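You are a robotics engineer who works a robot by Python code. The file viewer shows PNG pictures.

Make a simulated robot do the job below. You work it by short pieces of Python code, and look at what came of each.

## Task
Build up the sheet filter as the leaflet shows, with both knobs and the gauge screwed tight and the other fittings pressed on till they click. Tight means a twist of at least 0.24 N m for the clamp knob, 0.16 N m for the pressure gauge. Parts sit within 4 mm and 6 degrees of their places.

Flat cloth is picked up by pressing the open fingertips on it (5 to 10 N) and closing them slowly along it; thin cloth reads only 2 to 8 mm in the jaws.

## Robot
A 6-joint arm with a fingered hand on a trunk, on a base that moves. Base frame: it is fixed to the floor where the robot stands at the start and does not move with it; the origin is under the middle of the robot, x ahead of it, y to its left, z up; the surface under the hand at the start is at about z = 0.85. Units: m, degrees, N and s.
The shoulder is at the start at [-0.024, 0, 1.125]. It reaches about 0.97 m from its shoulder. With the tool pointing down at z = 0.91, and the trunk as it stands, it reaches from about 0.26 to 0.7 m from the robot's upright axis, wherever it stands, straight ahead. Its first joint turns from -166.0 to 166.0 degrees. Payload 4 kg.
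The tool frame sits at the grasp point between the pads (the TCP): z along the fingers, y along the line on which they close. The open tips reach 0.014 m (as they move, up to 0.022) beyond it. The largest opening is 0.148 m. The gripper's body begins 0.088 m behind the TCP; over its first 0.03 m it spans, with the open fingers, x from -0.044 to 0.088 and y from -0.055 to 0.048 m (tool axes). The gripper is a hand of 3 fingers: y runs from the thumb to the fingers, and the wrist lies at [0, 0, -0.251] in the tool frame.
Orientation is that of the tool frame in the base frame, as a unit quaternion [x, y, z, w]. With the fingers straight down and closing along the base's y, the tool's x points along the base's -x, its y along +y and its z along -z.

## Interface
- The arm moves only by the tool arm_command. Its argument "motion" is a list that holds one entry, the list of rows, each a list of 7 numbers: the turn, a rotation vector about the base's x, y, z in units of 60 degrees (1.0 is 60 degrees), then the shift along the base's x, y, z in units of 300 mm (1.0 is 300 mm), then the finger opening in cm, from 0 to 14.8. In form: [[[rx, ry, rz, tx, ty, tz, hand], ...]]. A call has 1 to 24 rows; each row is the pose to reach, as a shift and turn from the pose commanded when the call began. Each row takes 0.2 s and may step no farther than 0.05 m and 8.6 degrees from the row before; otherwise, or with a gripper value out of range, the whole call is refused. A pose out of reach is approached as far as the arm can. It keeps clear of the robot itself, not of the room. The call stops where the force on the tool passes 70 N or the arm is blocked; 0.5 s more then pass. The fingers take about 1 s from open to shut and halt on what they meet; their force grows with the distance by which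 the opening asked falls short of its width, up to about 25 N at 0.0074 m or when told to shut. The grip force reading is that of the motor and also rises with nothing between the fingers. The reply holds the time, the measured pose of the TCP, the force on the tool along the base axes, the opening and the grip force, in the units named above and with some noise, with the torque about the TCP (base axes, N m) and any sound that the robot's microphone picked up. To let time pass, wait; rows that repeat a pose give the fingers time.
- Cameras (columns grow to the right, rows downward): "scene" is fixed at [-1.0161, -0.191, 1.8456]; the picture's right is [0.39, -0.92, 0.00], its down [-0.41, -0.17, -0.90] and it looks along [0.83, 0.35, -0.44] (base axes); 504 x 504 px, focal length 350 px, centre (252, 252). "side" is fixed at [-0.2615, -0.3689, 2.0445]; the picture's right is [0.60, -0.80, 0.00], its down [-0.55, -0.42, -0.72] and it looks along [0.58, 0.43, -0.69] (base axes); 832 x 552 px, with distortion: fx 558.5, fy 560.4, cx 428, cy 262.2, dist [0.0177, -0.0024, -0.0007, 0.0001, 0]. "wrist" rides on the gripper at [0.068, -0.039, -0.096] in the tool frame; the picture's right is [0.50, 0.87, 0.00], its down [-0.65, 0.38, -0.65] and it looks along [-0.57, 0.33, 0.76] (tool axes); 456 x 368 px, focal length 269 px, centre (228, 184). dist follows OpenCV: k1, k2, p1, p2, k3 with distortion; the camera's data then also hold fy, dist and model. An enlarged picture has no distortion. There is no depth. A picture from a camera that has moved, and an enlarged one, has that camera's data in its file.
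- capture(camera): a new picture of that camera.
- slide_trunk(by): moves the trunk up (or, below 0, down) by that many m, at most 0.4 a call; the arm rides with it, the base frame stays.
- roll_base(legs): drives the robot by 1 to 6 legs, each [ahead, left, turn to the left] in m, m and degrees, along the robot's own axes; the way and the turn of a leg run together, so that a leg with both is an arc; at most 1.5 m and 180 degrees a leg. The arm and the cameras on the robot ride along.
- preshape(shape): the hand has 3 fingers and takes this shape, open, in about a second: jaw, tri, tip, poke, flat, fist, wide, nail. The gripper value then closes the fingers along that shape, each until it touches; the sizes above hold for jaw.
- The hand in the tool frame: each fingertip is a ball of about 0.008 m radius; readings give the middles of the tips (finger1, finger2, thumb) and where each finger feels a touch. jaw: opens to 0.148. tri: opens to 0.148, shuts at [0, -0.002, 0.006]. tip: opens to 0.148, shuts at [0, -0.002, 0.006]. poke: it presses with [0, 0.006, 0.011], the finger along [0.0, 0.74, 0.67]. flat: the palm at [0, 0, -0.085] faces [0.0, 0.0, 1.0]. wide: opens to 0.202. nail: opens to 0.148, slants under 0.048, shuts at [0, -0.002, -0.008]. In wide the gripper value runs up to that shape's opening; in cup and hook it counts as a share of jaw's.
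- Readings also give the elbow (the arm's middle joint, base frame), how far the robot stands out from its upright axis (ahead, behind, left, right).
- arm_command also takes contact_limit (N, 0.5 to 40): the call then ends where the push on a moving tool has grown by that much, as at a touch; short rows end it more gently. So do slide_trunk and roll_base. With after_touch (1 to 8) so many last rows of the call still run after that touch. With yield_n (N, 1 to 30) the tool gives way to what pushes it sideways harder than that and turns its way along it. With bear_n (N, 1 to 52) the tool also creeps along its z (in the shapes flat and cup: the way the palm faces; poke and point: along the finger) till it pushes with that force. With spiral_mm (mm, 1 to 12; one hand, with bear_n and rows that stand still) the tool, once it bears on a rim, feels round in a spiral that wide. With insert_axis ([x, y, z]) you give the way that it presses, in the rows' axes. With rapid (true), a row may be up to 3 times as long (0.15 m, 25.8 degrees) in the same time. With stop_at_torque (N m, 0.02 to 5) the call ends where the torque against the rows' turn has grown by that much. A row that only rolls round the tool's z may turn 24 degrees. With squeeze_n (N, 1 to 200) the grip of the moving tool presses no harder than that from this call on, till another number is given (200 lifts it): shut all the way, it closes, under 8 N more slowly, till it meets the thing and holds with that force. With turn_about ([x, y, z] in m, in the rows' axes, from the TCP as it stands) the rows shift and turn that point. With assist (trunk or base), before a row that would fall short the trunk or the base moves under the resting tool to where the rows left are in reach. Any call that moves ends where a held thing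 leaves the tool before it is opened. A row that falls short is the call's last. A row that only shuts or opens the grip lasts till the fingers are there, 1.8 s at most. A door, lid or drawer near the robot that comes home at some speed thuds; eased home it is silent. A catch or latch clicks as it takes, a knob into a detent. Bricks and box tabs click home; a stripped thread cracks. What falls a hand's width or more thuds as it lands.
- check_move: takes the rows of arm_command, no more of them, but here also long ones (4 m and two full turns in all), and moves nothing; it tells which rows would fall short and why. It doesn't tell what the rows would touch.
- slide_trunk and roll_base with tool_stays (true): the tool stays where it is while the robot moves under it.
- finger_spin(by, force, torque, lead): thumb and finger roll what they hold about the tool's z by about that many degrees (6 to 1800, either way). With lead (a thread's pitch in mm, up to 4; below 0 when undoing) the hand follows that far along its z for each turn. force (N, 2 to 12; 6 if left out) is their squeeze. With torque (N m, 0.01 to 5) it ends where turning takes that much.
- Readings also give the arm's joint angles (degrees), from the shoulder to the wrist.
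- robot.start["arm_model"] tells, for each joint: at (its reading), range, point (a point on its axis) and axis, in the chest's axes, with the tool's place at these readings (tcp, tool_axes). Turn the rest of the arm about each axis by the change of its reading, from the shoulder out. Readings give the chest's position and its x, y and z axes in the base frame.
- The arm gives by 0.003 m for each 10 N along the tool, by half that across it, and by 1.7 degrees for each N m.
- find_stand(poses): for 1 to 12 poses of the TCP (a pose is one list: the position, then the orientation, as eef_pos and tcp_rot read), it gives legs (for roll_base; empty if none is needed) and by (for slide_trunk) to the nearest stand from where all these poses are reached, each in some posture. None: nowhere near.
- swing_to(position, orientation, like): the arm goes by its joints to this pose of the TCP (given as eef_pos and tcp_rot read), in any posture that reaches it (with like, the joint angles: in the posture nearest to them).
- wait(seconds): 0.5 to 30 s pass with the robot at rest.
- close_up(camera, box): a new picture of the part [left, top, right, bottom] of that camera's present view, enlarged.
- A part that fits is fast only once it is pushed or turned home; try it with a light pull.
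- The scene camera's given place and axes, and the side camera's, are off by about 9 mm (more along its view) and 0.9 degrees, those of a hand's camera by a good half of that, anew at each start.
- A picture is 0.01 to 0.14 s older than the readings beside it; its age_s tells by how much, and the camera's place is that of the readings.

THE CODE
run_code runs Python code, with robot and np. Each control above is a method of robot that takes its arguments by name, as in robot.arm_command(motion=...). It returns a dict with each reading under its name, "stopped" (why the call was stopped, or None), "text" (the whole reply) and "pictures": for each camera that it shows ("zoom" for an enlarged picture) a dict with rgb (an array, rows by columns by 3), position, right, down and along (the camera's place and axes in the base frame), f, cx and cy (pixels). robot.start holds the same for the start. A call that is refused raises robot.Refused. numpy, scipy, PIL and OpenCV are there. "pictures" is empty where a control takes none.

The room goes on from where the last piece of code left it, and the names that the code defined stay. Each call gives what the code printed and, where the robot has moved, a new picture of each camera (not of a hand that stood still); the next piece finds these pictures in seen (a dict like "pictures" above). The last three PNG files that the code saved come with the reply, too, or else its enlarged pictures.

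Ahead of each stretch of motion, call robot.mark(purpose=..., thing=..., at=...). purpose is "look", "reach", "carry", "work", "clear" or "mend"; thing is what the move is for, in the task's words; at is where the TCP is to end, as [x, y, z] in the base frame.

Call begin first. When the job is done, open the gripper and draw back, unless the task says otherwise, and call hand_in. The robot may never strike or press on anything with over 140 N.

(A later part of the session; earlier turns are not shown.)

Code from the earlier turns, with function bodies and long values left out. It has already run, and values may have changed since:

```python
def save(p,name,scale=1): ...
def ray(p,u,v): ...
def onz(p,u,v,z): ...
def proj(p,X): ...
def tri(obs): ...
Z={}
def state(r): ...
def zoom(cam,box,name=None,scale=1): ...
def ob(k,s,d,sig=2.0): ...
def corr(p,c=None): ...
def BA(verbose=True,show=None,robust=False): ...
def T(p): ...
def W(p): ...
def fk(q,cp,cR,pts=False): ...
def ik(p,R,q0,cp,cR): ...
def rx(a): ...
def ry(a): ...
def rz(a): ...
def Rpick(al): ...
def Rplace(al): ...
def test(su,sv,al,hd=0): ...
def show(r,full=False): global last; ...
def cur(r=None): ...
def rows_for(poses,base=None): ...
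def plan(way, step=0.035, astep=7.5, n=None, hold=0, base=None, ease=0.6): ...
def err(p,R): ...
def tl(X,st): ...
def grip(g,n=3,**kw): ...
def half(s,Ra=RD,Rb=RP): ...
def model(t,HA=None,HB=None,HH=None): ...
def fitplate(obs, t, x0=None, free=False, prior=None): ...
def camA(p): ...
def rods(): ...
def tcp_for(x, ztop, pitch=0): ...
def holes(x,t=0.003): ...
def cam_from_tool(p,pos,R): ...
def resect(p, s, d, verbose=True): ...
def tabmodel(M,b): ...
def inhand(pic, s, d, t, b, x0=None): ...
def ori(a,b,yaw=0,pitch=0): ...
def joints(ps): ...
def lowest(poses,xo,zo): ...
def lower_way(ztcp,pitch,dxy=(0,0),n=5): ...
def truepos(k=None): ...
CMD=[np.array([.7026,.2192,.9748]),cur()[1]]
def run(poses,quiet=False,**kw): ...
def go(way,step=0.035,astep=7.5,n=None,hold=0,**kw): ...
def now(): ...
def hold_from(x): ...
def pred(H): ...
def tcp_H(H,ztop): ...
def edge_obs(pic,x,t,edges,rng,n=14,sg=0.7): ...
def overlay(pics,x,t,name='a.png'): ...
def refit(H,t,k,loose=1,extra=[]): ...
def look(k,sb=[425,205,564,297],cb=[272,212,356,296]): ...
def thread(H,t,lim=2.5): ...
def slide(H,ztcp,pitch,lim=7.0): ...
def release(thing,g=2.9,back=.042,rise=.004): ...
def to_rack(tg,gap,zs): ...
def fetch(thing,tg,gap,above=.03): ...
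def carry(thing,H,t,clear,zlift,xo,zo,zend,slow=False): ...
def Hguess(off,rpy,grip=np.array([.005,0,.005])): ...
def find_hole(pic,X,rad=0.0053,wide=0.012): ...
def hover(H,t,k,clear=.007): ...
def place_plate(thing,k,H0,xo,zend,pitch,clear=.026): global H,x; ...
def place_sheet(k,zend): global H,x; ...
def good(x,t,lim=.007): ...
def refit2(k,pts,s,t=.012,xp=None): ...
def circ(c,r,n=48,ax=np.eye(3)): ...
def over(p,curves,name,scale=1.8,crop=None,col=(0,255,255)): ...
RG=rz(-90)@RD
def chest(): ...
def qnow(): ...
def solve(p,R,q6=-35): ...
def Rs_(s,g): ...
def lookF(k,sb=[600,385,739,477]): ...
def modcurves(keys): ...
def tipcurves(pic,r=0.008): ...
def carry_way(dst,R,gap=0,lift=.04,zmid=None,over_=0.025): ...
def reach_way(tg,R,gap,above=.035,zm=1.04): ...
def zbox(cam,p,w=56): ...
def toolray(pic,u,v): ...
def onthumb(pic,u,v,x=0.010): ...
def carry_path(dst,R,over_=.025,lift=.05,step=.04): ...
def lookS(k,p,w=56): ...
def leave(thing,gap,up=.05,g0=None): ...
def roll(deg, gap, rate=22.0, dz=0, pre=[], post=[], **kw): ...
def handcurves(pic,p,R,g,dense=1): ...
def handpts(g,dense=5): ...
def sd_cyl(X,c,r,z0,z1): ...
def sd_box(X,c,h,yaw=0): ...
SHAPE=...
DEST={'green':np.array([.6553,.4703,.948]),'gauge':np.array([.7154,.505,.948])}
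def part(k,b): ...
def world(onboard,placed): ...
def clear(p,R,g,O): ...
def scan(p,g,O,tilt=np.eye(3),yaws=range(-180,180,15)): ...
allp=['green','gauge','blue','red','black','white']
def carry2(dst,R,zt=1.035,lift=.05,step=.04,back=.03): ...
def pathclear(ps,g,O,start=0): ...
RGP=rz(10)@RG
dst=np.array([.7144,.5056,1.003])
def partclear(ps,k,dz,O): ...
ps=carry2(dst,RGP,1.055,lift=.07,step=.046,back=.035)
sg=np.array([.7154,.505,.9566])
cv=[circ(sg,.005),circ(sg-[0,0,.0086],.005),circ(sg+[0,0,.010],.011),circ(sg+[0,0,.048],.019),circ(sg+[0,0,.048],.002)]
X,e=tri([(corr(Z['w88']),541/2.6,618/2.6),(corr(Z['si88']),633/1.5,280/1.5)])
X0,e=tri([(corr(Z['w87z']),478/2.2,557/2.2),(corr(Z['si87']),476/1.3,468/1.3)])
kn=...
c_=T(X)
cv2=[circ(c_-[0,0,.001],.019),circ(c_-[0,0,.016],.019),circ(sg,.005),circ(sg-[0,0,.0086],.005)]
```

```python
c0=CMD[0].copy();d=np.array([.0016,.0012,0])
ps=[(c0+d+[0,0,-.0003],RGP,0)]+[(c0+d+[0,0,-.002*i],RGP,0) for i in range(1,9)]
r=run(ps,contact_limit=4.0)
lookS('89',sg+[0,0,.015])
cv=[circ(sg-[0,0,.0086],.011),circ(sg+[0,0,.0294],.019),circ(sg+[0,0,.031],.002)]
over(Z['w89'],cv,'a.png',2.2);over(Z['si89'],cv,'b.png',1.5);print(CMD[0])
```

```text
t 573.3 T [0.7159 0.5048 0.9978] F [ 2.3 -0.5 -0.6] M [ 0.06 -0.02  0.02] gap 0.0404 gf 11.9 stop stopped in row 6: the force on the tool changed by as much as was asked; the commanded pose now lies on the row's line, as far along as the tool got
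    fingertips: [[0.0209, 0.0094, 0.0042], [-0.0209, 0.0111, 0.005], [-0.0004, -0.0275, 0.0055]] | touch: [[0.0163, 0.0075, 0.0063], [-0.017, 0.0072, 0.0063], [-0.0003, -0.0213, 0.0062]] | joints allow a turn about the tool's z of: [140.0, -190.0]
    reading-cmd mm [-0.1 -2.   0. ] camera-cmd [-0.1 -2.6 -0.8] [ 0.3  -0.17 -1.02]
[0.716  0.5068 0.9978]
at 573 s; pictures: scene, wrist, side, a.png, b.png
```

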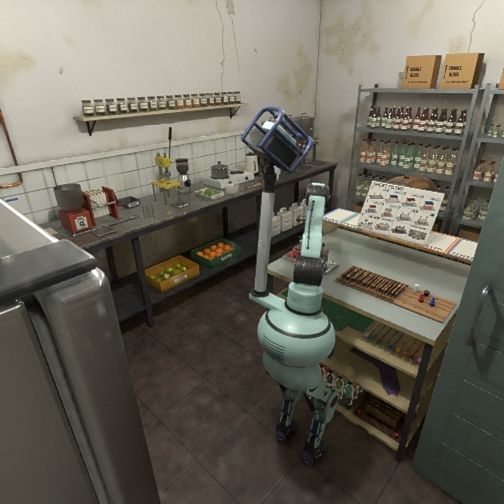

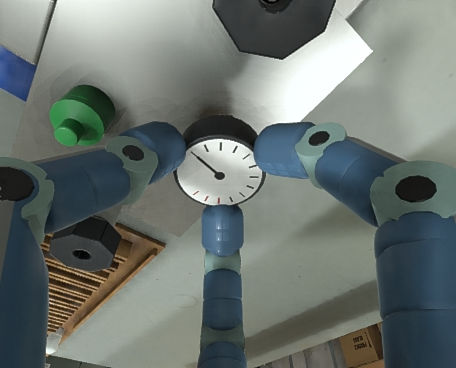

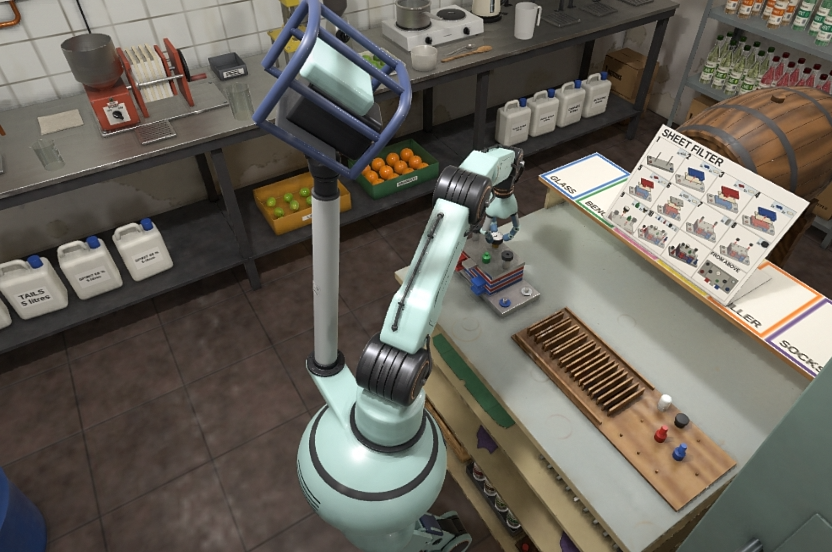

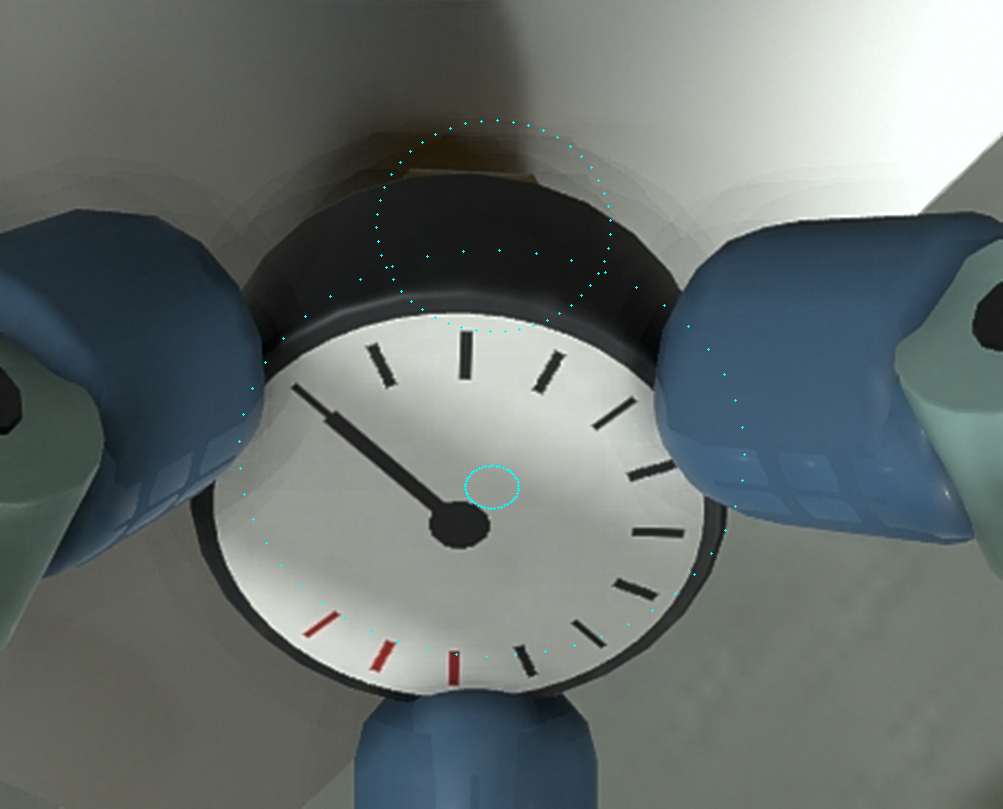

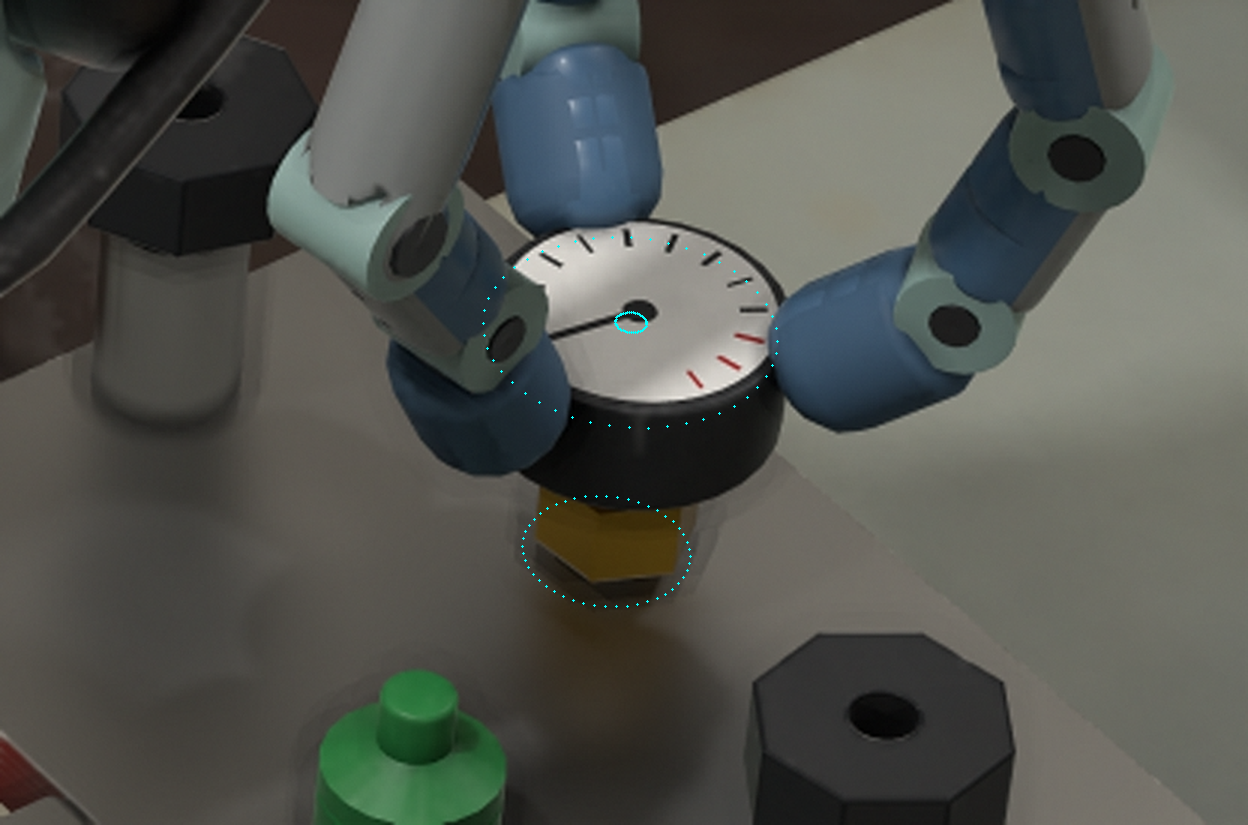

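```python
X,e=tri([(corr(Z['w89']),460/2.2,524/2.2),(corr(Z['si89']),639/1.5,310/1.5)]);print(T(X),T(X)-sg,e)
robot.mark(purpose='work',thing='pressure gauge',at=W(DEST['gauge']+[0,0,.038]).tolist())
c=CMD[0]+[.0008,0,0]
r=run([(c,RGP,0)]*2,bear_n=3.0)
r=roll(52,0,rate=11,bear_n=3.0,stop_at_torque=0.12)
lookS('90',sg+[0,0,.015]);over(Z['w90'],cv,'a.png',2.2);over(Z['si90'],cv,'b.png',1.5);print(CMD[0],now()[0]);print(r['text'])
```

```text
[0.7143 0.503  0.9914] [-0.0011 -0.002   0.0348] [0.00040252053540164133, 0.00040252053540165087]
t 573.9 T [0.7161 0.505  0.9975] F [ 0.2 -2.8  2.6] M [-0.02 -0.02  0.09] gap 0.0404 gf 11.8 stop None
    fingertips: [[0.0209, 0.0094, 0.0042], [-0.0216, 0.0111, 0.0044], [-0.0004, -0.0275, 0.0055]] | touch: [[0.0159, 0.0073, 0.0065], [-0.0175, 0.0078, 0.0051], [-0.0003, -0.022, 0.006]] | joints allow a turn about the tool's z of: [140.0, -190.0]
    reading-cmd mm [-0.7 -1.8 -0.3] camera-cmd [-0.6 -2.4 -1.1] [ 0.3  -0.17 -1.02]
t 575.5 T [0.716  0.5032 0.9958] F [-0.3 -4.9  1.6] M [-0.01 -0.    0.03] gap 0.0405 gf 12.2 stop None
    ["joints allow a turn about the tool's z of: [90.0, -250.0]"] 78.0
[0.7168 0.5068 0.9978] [0.7168 0.503  0.9964]
t: 575.5
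eef_pos: [0.8488, 0.2132, 0.9958]
tcp_rot: [0.974, 0.228, 0.002, 0.001]
wrist_force: [-2.0, -4.5, 1.6]
torque: [-0.01, 0.0, 0.03]
finger_gap: 0.0405
gripper_force: 12.2
shape: tip
fingertips: [[0.0198, 0.0112, 0.004], [-0.0216, 0.0111, 0.0044], [-0.0002, -0.0264, 0.0052]]
touch: [[0.0157, 0.0082, 0.0062], [-0.0181, 0.0082, 0.0046], [0.0008, -0.0219, 0.0055]]
joint angles: [-33.0, 39.4, 0.0, 69.3, -4.7, 64.8, 78.0]
elbow: [0.5294, 0.1353, 1.3583]
joints allow a turn about the tool's z of: [90.0, -250.0]
trunk travel left (down, up): [-0.275, 0.042]
robot x, y, heading: [0.2622, 0.0802, -20.5]
stands out: [0.571, 0.278, 0.436, 0.26]
chest position: [0.2099, 0.0995, 1.1291]
chest axes: [[0.9286, -0.3469, -0.132], [0.35, 0.9368, 0.0006], [0.1235, -0.0467, 0.9912]]
stops so far: 1
at 575 s; pictures: scene, wrist, side, a.png, b.png
```

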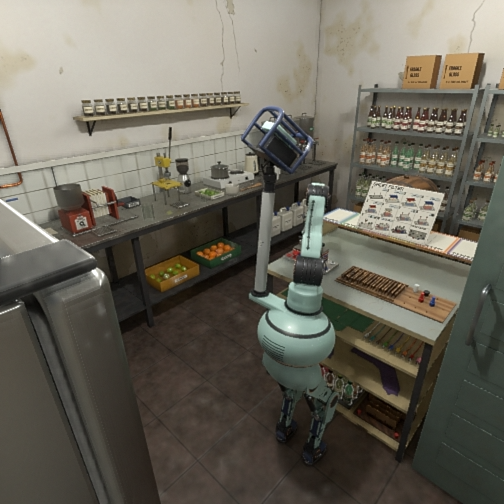

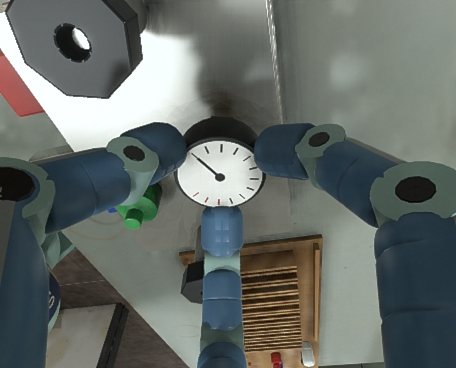

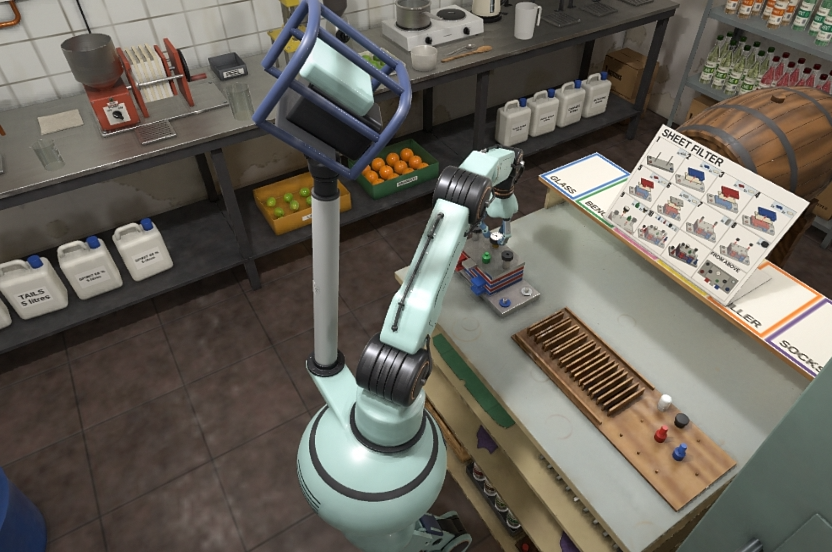

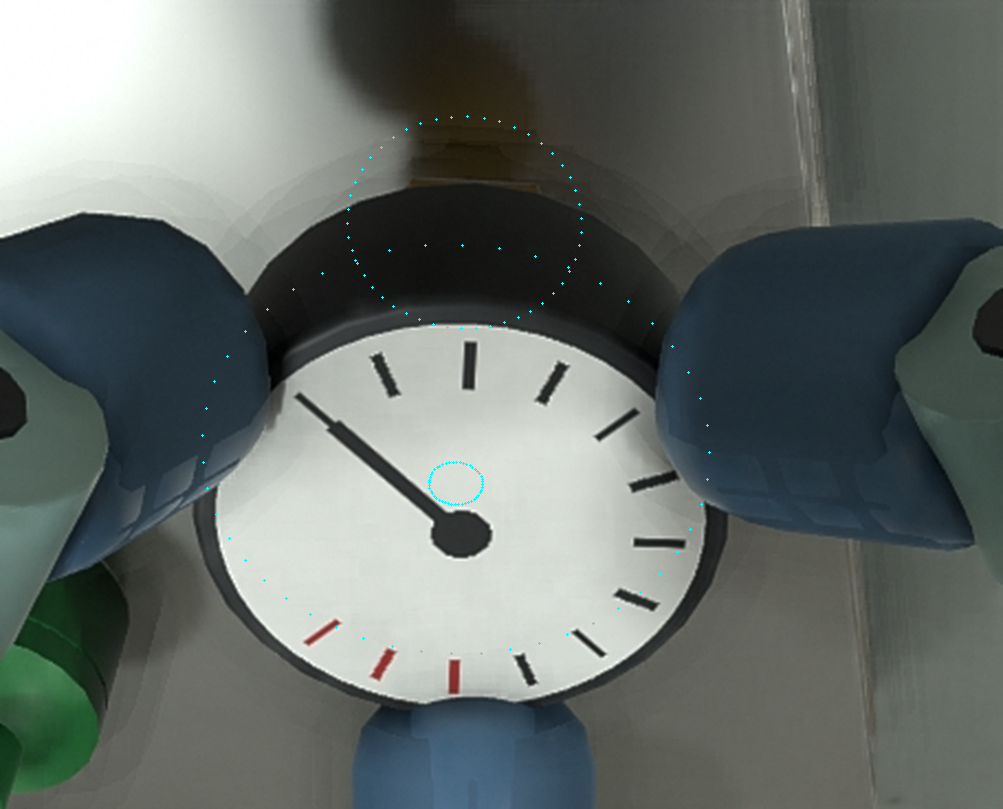

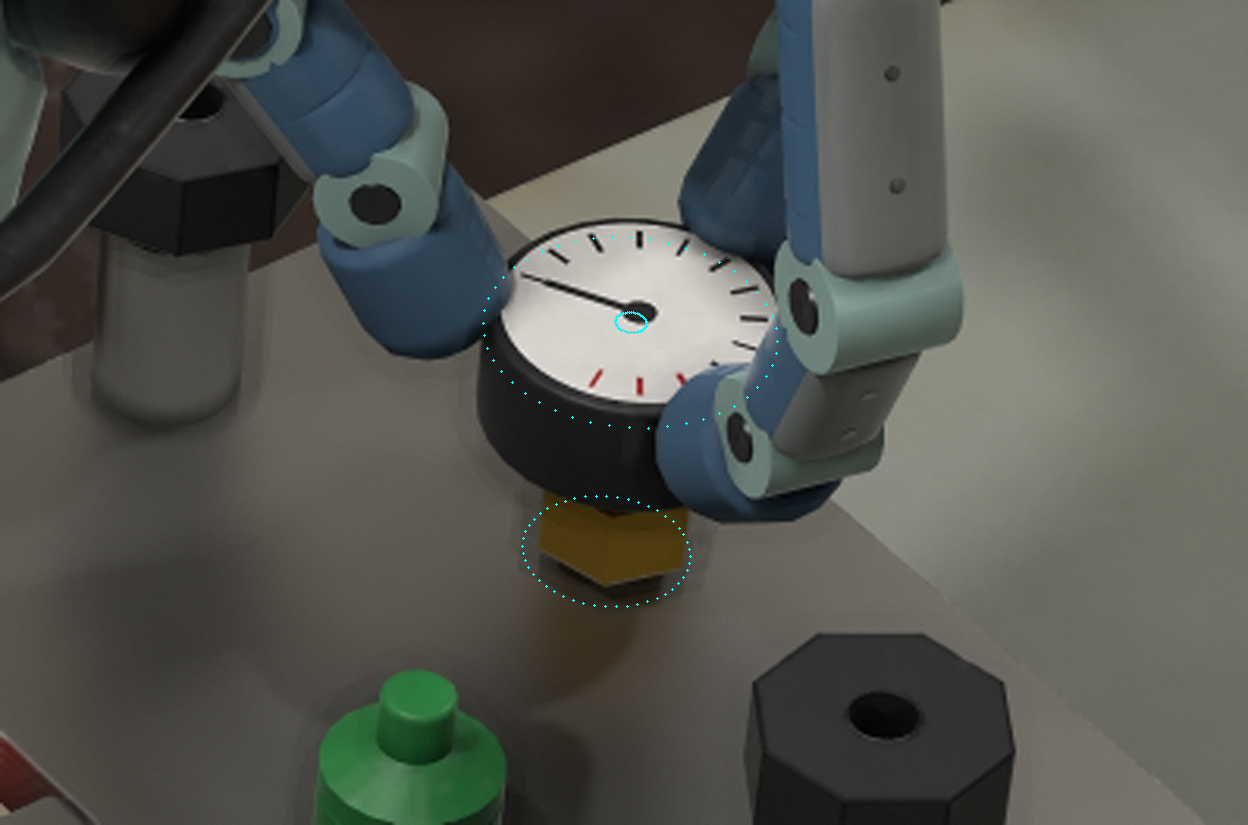

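```python
CMD[0]=np.array([.7168,.5068,.9962])
c=np.array([.7148,.5044,.9890]);Ra=CMD[1];Rb=rz(36)@RG
p0=CMD[0].copy()
ps=[(p0,Ra,4.6)]+[(p0+(c-p0)*min(1,s*1.3),half(s,Ra,Rb),4.6) for s in np.linspace(.1,1,10)]+[(c,Rb,0)]*2
r=run(ps)
assert not r['stopped'] and .03<r['finger_gap']<.045
lookS('91',sg+[0,0,.015]);over(Z['w91'],cv,'a.png',2.2);over(Z['si91'],cv,'b.png',1.2)
r=roll(78,0,rate=16,dz=-.0002,stop_at_torque=0.10)
lookS('92',sg+[0,0,.015]);over(Z['si92'],cv,'c.png',1.2)
```

```text
t 580.0 T [0.7153 0.5035 0.9876] F [-1.1 -1.4  0.9] M [ 0.01 -0.02  0.01] gap 0.0372 gf 8.7 stop None
    mean force: [-0.5, -0.85, 0.14] | fingertips: [[0.0229, 0.0128, 0.0049], [-0.0209, 0.0126, 0.0058], [-0.0003, -0.0247, 0.0051]] | touch: [[0.0179, 0.0107, 0.0052], [-0.0166, 0.0086, 0.0061], [0.0003, -0.0191, 0.0054]] | joints allow a turn about the tool's z of: [170.0, -170.0]
    reading-cmd mm [ 0.5 -0.9 -1.4] camera-cmd [-0.4 -1.6 -1.7] [ 0.14  0.08 -0.87]
t 581.7 T [0.7134 0.5028 0.9885] F [-1.9  0.7  0.8] M [0.04 0.04 0.04] gap 0.0367 gf 8.1 stop None
    ["joints allow a turn about the tool's z of: [90.0, -250.0]"] 77.8
at 582 s; pictures: scene, wrist, side, a.png, b.png, c.png
```

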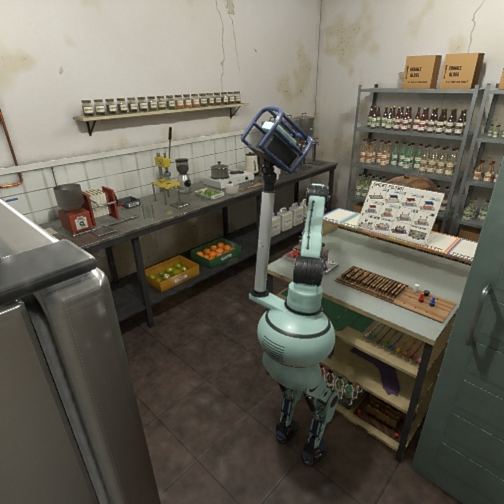

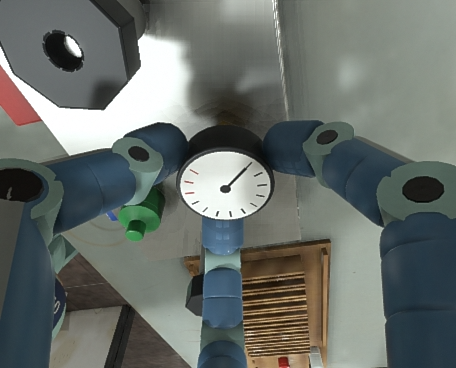

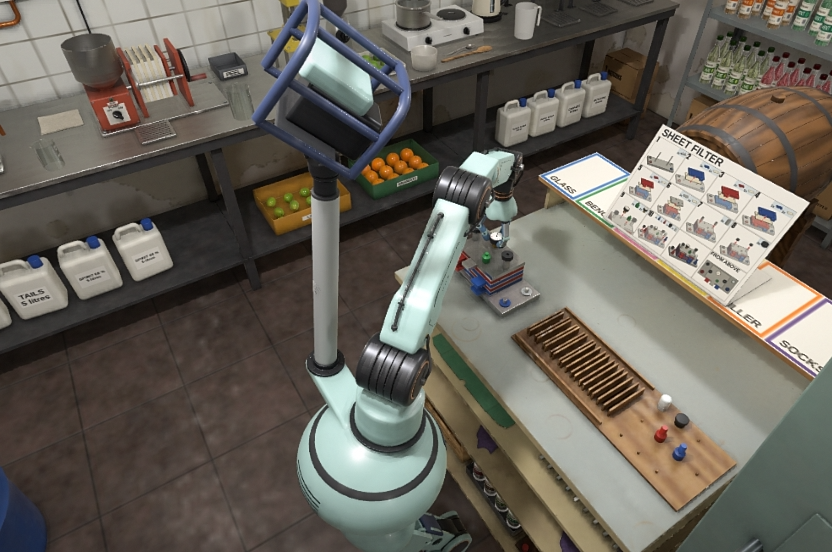

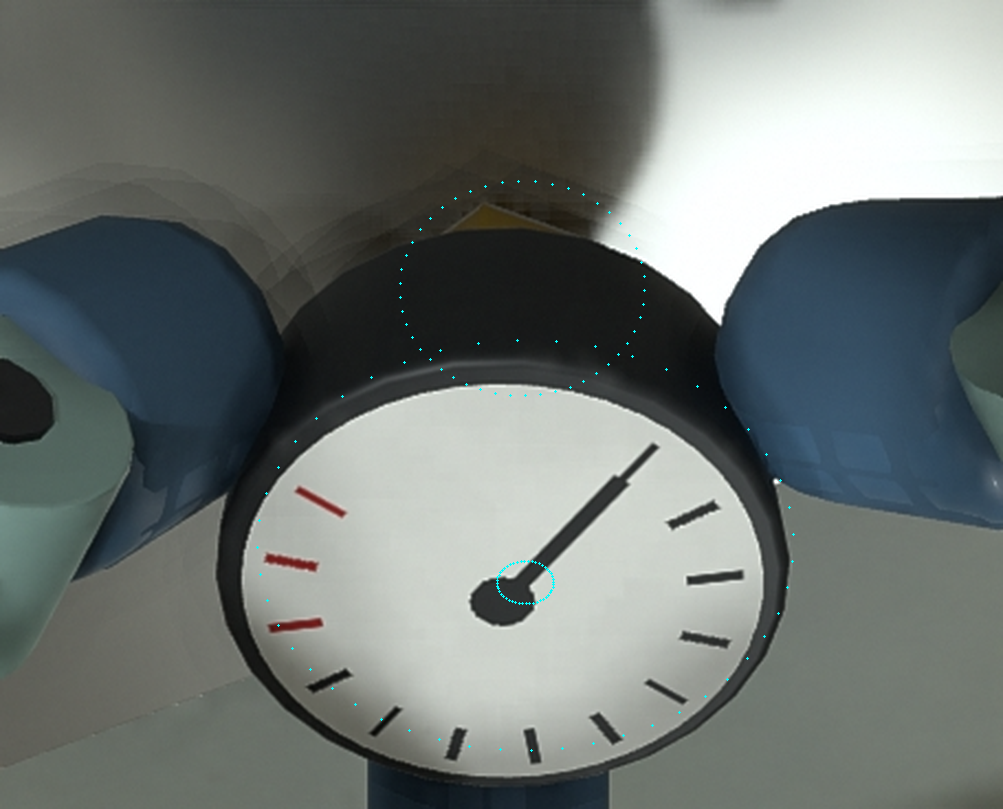

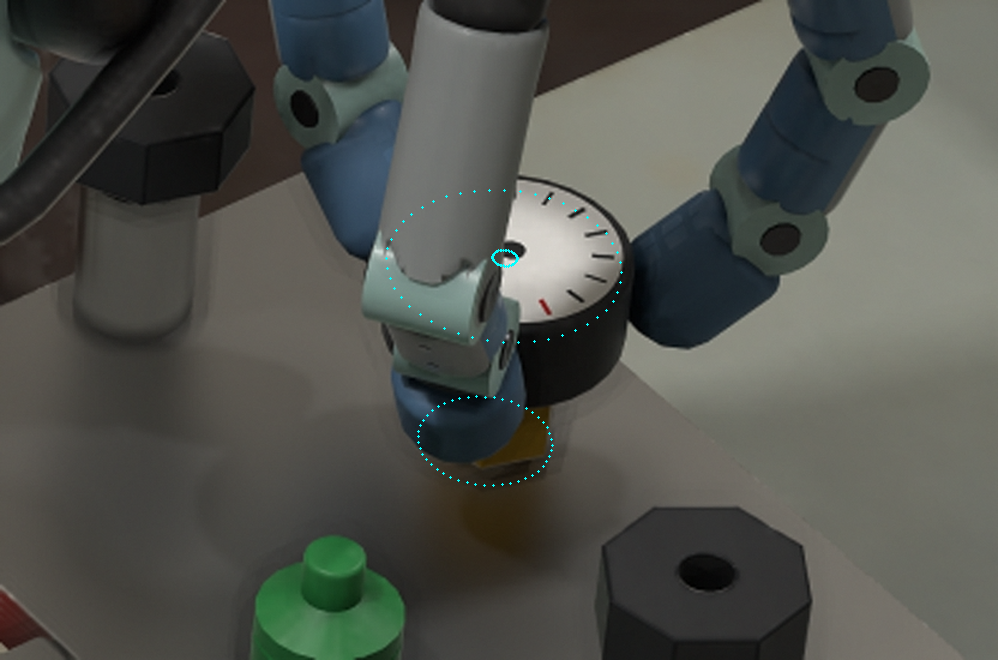

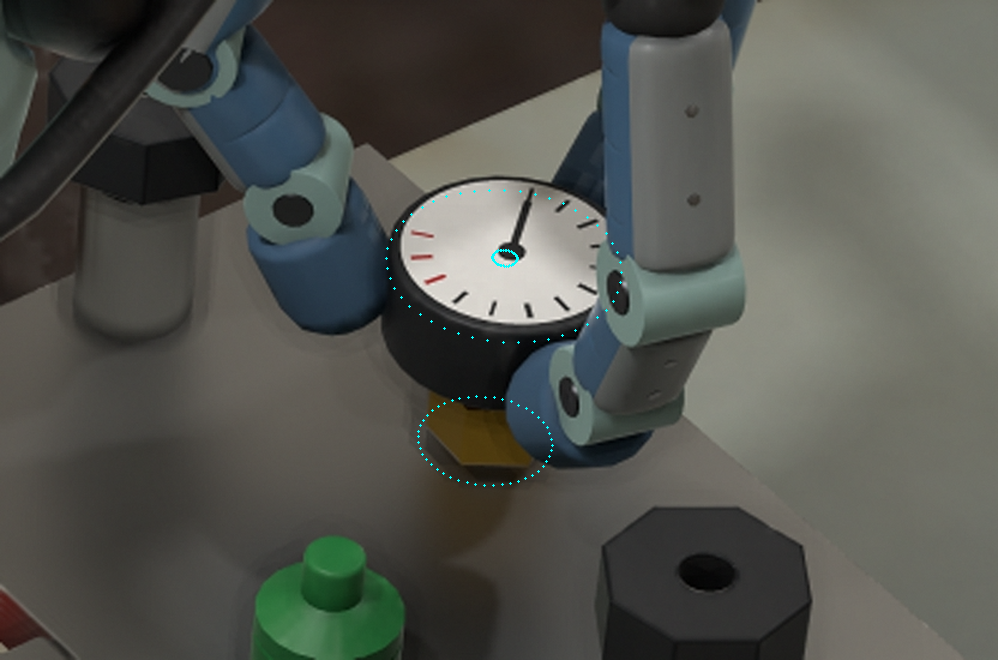

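```python
for i in range(7):
    r=roll(-78,4.6,rate=20,pre=[4.6],post=[0,0])
    assert not r['stopped'] and .03<r['finger_gap']<.045
    r=roll(78,0,rate=16,dz=-.00025,stop_at_torque=0.10)
    if r['stopped']: break
print(i)
lookS('93',sg+[0,0,.015]);over(Z['si93'],cv,'c.png',1.2)
```

```text
t 585.4 T [0.7134 0.5027 0.9884] F [ 0.4 -0.2  0.1] M [-0.   -0.02 -0.01] gap 0.0349 gf 10.0 stop None
    ['mean force: [0.27, 0.06, -0.15]', "joints allow a turn about the tool's z of: [170.0, -170.0]"] -0.2
t 587.0 T [0.7157 0.5054 0.9877] F [-3.3 -0.3  0.7] M [0.04 0.05 0.05] gap 0.0346 gf 12.1 stop None
    ["joints allow a turn about the tool's z of: [90.0, -250.0]"] 78.4
t 590.3 T [0.7157 0.503  0.9877] F [-0.9 -0.   0.2] M [-0.    0.03  0.  ] gap 0.0357 gf 8.4 stop None
    ['mean force: [-0.04, 0.11, 0.46]', "joints allow a turn about the tool's z of: [170.0, -170.0]"] -0.1
t 592.0 T [0.7141 0.5033 0.988 ] F [ 0.2 -0.6  0.3] M [ 0.02 -0.03 -0.01] gap 0.0361 gf 8.9 stop None
    ["joints allow a turn about the tool's z of: [90.0, -250.0]"] 78.1
t 595.3 T [0.7169 0.5031 0.9867] F [-0.8 -0.3 -0.4] M [0.01 0.04 0.02] gap 0.0367 gf 11.9 stop None
    ['mean force: [-0.8, 0.29, -0.12]', "joints allow a turn about the tool's z of: [170.0, -170.0]"] 0.3
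t 596.9 T [0.7171 0.5027 0.9862] F [-0.3  1.2  0. ] M [ 0.02 -0.02  0.05] gap 0.0368 gf 12.1 stop None
    ["joints allow a turn about the tool's z of: [90.0, -250.0]"] 78.4
t 600.2 T [0.7167 0.5025 0.9864] F [-0.2  0.2 -0.2] M [0.03 0.02 0.02] gap 0.0382 gf 12.5 stop None
    ['mean force: [0.15, 0.34, 0.56]', "joints allow a turn about the tool's z of: [170.0, -170.0]"] -0.1
t 601.8 T [0.714  0.5038 0.9867] F [-0.1  2.  -0.7] M [ 0.04 -0.02  0.04] gap 0.0381 gf 11.6 stop None
    ["joints allow a turn about the tool's z of: [90.0, -250.0]"] 77.8
t 605.1 T [0.7139 0.5043 0.9866] F [ 0.2  0.1 -0.6] M [-0.02  0.02 -0.02] gap 0.0368 gf 11.8 stop None
    ['mean force: [0.1, 0.37, -0.04]', "joints allow a turn about the tool's z of: [170.0, -170.0]"] 0.0
t 607.2 T [0.7152 0.5035 0.986 ] F [-0.6  0.1 -1.9] M [0.06 0.03 0.05] gap 0.0368 gf 11.7 stop None
    ["joints allow a turn about the tool's z of: [90.0, -250.0]"] 77.9
t 610.9 T [0.7154 0.5027 0.9878] F [-0.9  0.7 -0.4] M [-0.   -0.02  0.01] gap 0.0367 gf 10.0 stop None
    ['mean force: [-0.45, 0.95, 0.16]', "joints allow a turn about the tool's z of: [170.0, -170.0]"] 0.0
t 613.1 T [0.7145 0.5039 0.9881] F [0.6 0.3 2.6] M [0.03 0.   0.  ] gap 0.0362 gf 12.1 stop None
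    ["joints allow a turn about the tool's z of: [90.0, -250.0]"] 77.8
t 616.6 T [0.7159 0.5024 0.9861] F [-0.1 -0.3  0.4] M [-0.01 -0.03  0.  ] gap 0.0361 gf 8.0 stop None
    ['mean force: [-0.28, -0.07, 0.26]', "joints allow a turn about the tool's z of: [170.0, -170.0]"] -0.1
t 618.3 T [0.7125 0.5027 0.986 ] F [-3.   0.2  0.4] M [0.04 0.03 0.05] gap 0.0362 gf 12.2 stop None
    ["joints allow a turn about the tool's z of: [90.0, -250.0]"] 78.3
6
at 618 s; pictures: scene, wrist, side, c.png
```

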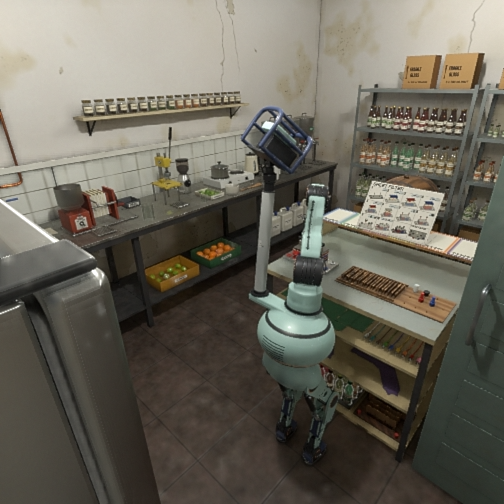

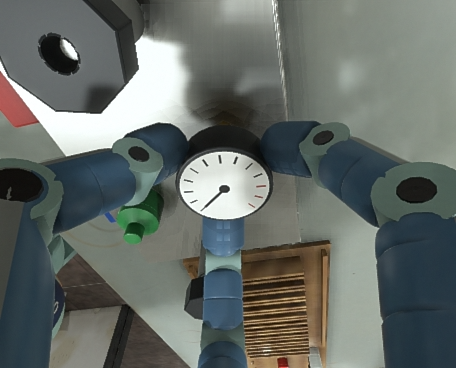

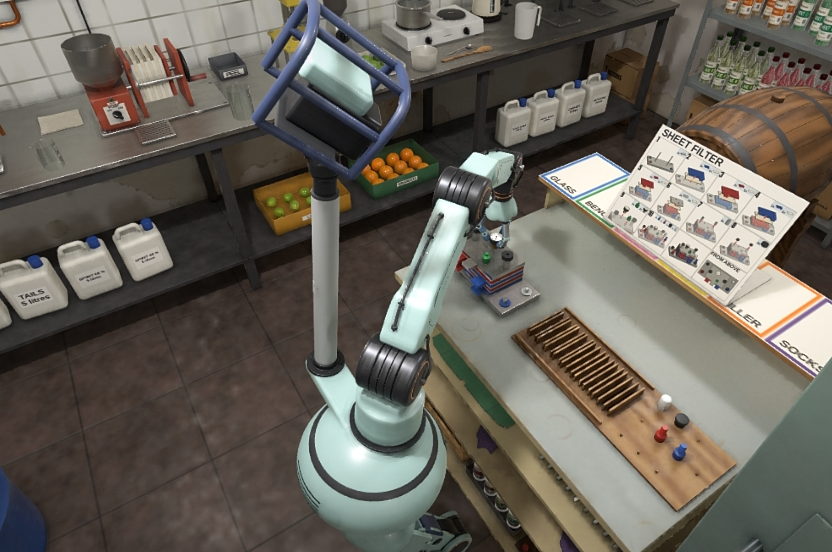

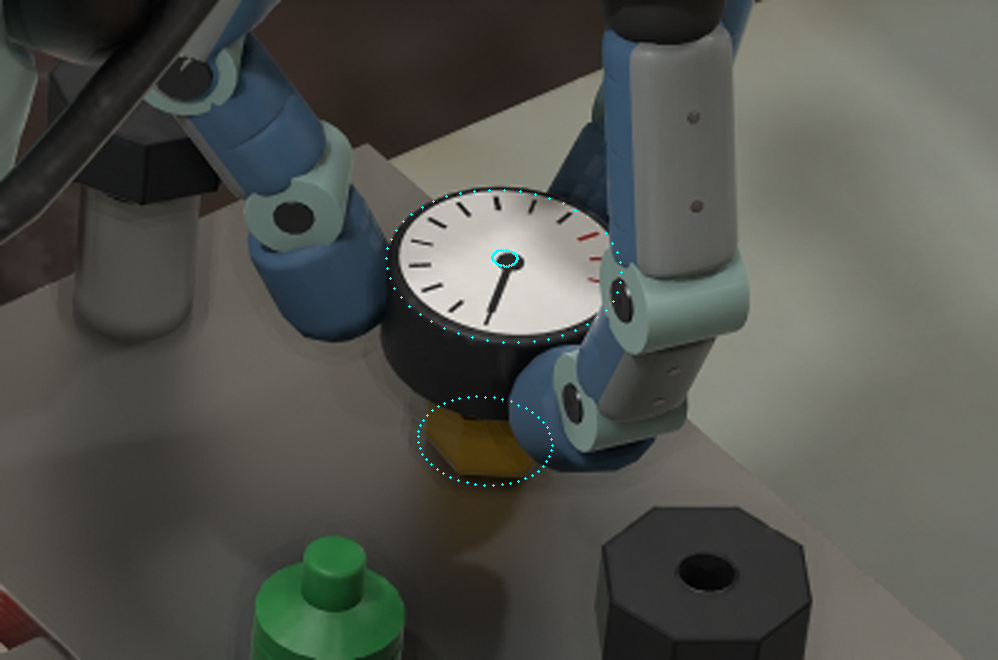

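```python
for i in range(6):
    r=roll(-78,4.6,rate=20,pre=[4.6],post=[0,0],squeeze_n=22)
    assert not r['stopped'] and .03<r['finger_gap']<.045
    r=roll(78,0,rate=12,dz=-.00025,stop_at_torque=0.10)
    if r['stopped'] or T(r['torque'])[2]>.09: break
print(i);print(r['text'])
lookS('94',sg+[0,0,.015]);over(Z['si94'],cv,'c.png',1.2)
```

```text
t 622.1 T [0.7142 0.504  0.9864] F [ 0.2 -1.1  0.3] M [-0.   -0.04  0.  ] gap 0.0361 gf 22.2 stop None
    ['mean force: [-0.49, 0.03, -0.08]', "joints allow a turn about the tool's z of: [170.0, -170.0]"] 0.1
t 624.0 T [0.7154 0.504  0.9865] F [-3.5  1.8  0.5] M [ 0.02 -0.02  0.04] gap 0.0361 gf 22.1 stop None
    ["joints allow a turn about the tool's z of: [90.0, -250.0]"] 77.8
t 627.4 T [0.7165 0.5049 0.9864] F [-0.7  1.1 -0.9] M [-0.01  0.03  0.  ] gap 0.0372 gf 15.5 stop None
    ['mean force: [0.07, 0.17, 0.17]', "joints allow a turn about the tool's z of: [170.0, -170.0]"] 0.2
t 629.5 T [0.7163 0.5044 0.9864] F [ 0.9  1.  -0.3] M [ 0.04 -0.01  0.05] gap 0.0365 gf 21.6 stop None
    ["joints allow a turn about the tool's z of: [90.0, -250.0]"] 78.4
t 632.8 T [0.7152 0.5039 0.9865] F [-1.7 -0.1 -0.3] M [ 0.04  0.01 -0.02] gap 0.0364 gf 15.5 stop None
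    ['mean force: [-0.23, 0.45, 0.33]', "joints allow a turn about the tool's z of: [170.0, -170.0]"] 0.0
t 634.8 T [0.715  0.5033 0.9861] F [1.4 0.6 0.7] M [ 0.03 -0.04  0.02] gap 0.0362 gf 15.3 stop None
    ["joints allow a turn about the tool's z of: [90.0, -250.0]"] 78.2
t 638.1 T [0.716  0.5026 0.9872] F [-0.2 -0.5 -0.8] M [ 0.01 -0.02  0.  ] gap 0.0347 gf 15.0 stop None
    ['mean force: [0.04, 0.04, 0.46]', "joints allow a turn about the tool's z of: [170.0, -170.0]"] -0.3
t 640.1 T [0.7155 0.5028 0.9862] F [-5.3 -3.2 -0.1] M [-0.01  0.04  0.03] gap 0.0347 gf 22.2 stop None
    ["joints allow a turn about the tool's z of: [90.0, -250.0]"] 78.0
t 643.8 T [0.7151 0.5038 0.9865] F [-0.3  0.7  0. ] M [0.03 0.   0.01] gap 0.0359 gf 15.6 stop None
    ['mean force: [0.06, 0.25, 0.07]', "joints allow a turn about the tool's z of: [170.0, -170.0]"] 0.2
t 646.3 T [0.7149 0.5023 0.9859] F [-1.  -0.8  0.5] M [0.05 0.04 0.09] gap 0.0353 gf 21.9 stop stopped in row 8: the torque grew by the amount asked; the commanded pose is now the measured one
    ["joints allow a turn about the tool's z of: [90.0, -250.0]"] 77.8
4
t: 646.3
eef_pos: [0.8474, 0.2128, 0.9859]
tcp_rot: [0.974, 0.228, 0.001, -0.002]
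wrist_force: [-1.2, -0.4, 0.5]
torque: [0.06, 0.02, 0.09]
finger_gap: 0.0353
gripper_force: 21.9
shape: tip
fingertips: [[0.0228, 0.0111, 0.005], [-0.0204, 0.0115, 0.0044], [-0.001, -0.0248, 0.0057]]
touch: [[0.0175, 0.0093, 0.0056], [-0.016, 0.0094, 0.0047], [-0.0004, -0.0194, 0.0056]]
joint angles: [-32.8, 39.8, 0.0, 70.4, -4.4, 63.5, 77.8]
elbow: [0.5299, 0.1375, 1.3576]
joints allow a turn about the tool's z of: [90.0, -250.0]
trunk travel left (down, up): [-0.275, 0.042]
robot x, y, heading: [0.2622, 0.0802, -20.5]
stands out: [0.569, 0.278, 0.436, 0.26]
chest position: [0.21, 0.1009, 1.1291]
chest axes: [[0.9285, -0.3469, -0.1322], [0.35, 0.9367, 0.0001], [0.1238, -0.0463, 0.9912]]
stops so far: 1
stopped in row 8: the torque grew by the amount asked; the commanded pose is now the measured one
at 646 s; pictures: scene, wrist, side, c.png
```

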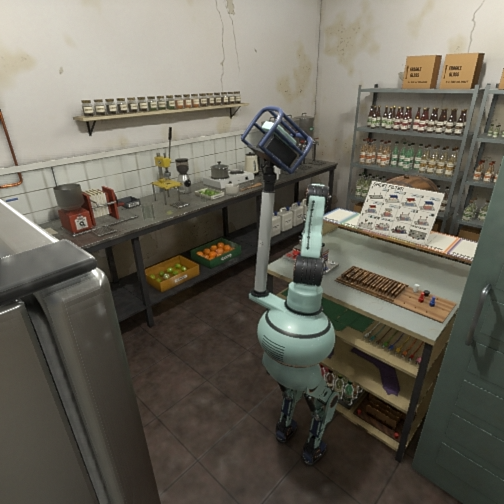

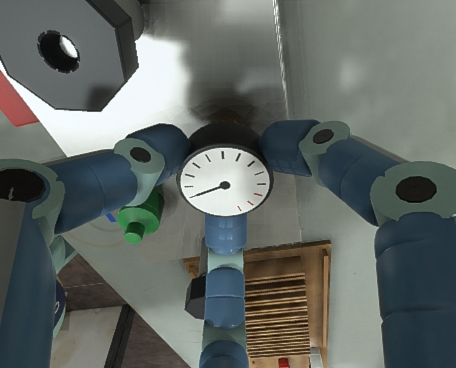

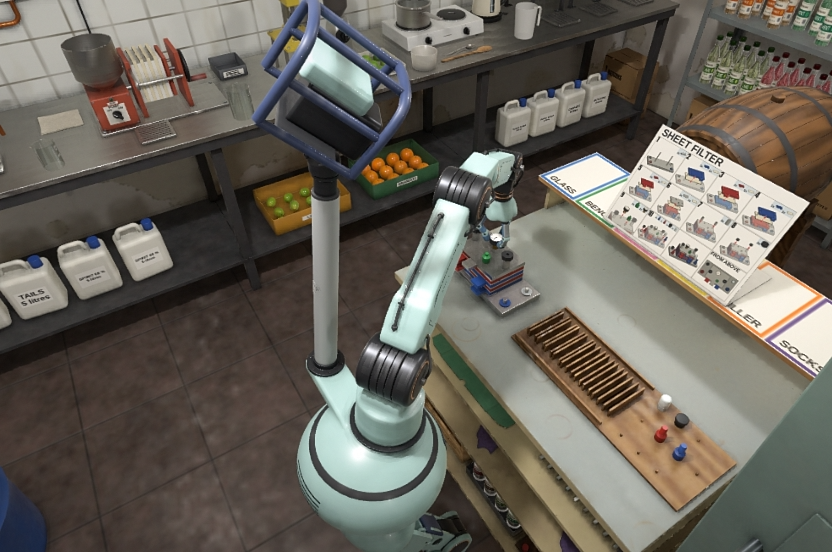

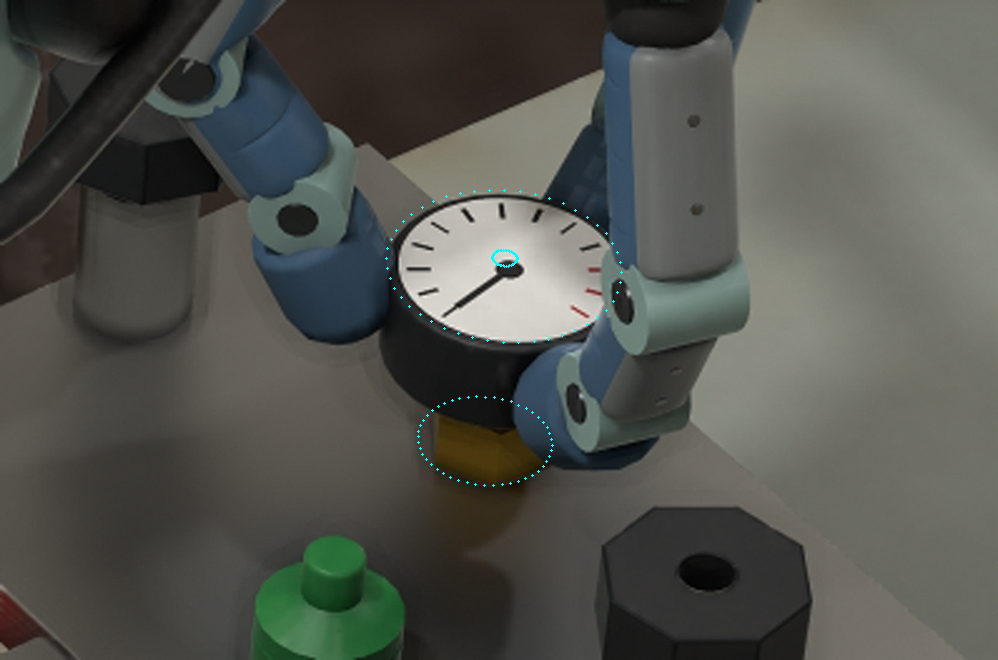

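```python
r=roll(-76,4.6,rate=20,pre=[4.6],post=[0,0,0],squeeze_n=25)
assert not r['stopped'] and .03<r['finger_gap']<.045
r=roll(56,0,rate=2.5,stop_at_torque=0.235)
print(r['text'])
lookS('95',sg+[0,0,.015]);over(Z['si95'],cv,'c.png',1.2);save(Z['w95'],'a.png',2)
```

```text
t 649.9 T [0.7146 0.5044 0.9865] F [-0.5  0.2 -0.7] M [-0.01 -0.03  0.06] gap 0.0355 gf 17.1 stop None
    ['mean force: [0.13, 0.54, 0.06]', "joints allow a turn about the tool's z of: [170.0, -170.0]"] 1.8
t 653.2 T [0.7146 0.5043 0.9861] F [-0.6 -0.1  0.4] M [0.02 0.02 0.22] gap 0.0363 gf 25.2 stop stopped in row 8: the torque grew by the amount asked; the commanded pose is now the measured one
    ["joints allow a turn about the tool's z of: [150.0, -190.0]"] 16.8
t: 653.2
eef_pos: [0.8479, 0.2147, 0.9861]
tcp_rot: [0.723, 0.691, 0.001, -0.001]
wrist_force: [-0.6, 0.1, 0.4]
torque: [0.02, 0.01, 0.22]
finger_gap: 0.0363
gripper_force: 25.2
shape: tip
fingertips: [[0.0216, 0.0114, 0.0051], [-0.0208, 0.0124, 0.0051], [0.0003, -0.0225, 0.0051]]
touch: [[0.0185, 0.0102, 0.0048], [-0.0167, 0.01, 0.0049], [0.0002, -0.019, 0.0052]]
joint angles: [-32.8, 39.7, 0.0, 70.5, -4.3, 63.4, 16.8]
elbow: [0.5312, 0.1351, 1.3564]
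joints allow a turn about the tool's z of: [150.0, -190.0]
trunk travel left (down, up): [-0.275, 0.042]
robot x, y, heading: [0.2622, 0.0802, -20.5]
stands out: [0.56, 0.278, 0.407, 0.26]
chest position: [0.21, 0.101, 1.1291]
chest axes: [[0.9285, -0.3469, -0.1322], [0.35, 0.9368, 0.0], [0.1238, -0.0463, 0.9912]]
stops so far: 1
stopped in row 8: the torque grew by the amount asked; the commanded pose is now the measured one
at 653 s; pictures: scene, wrist, side, c.png, a.png
```

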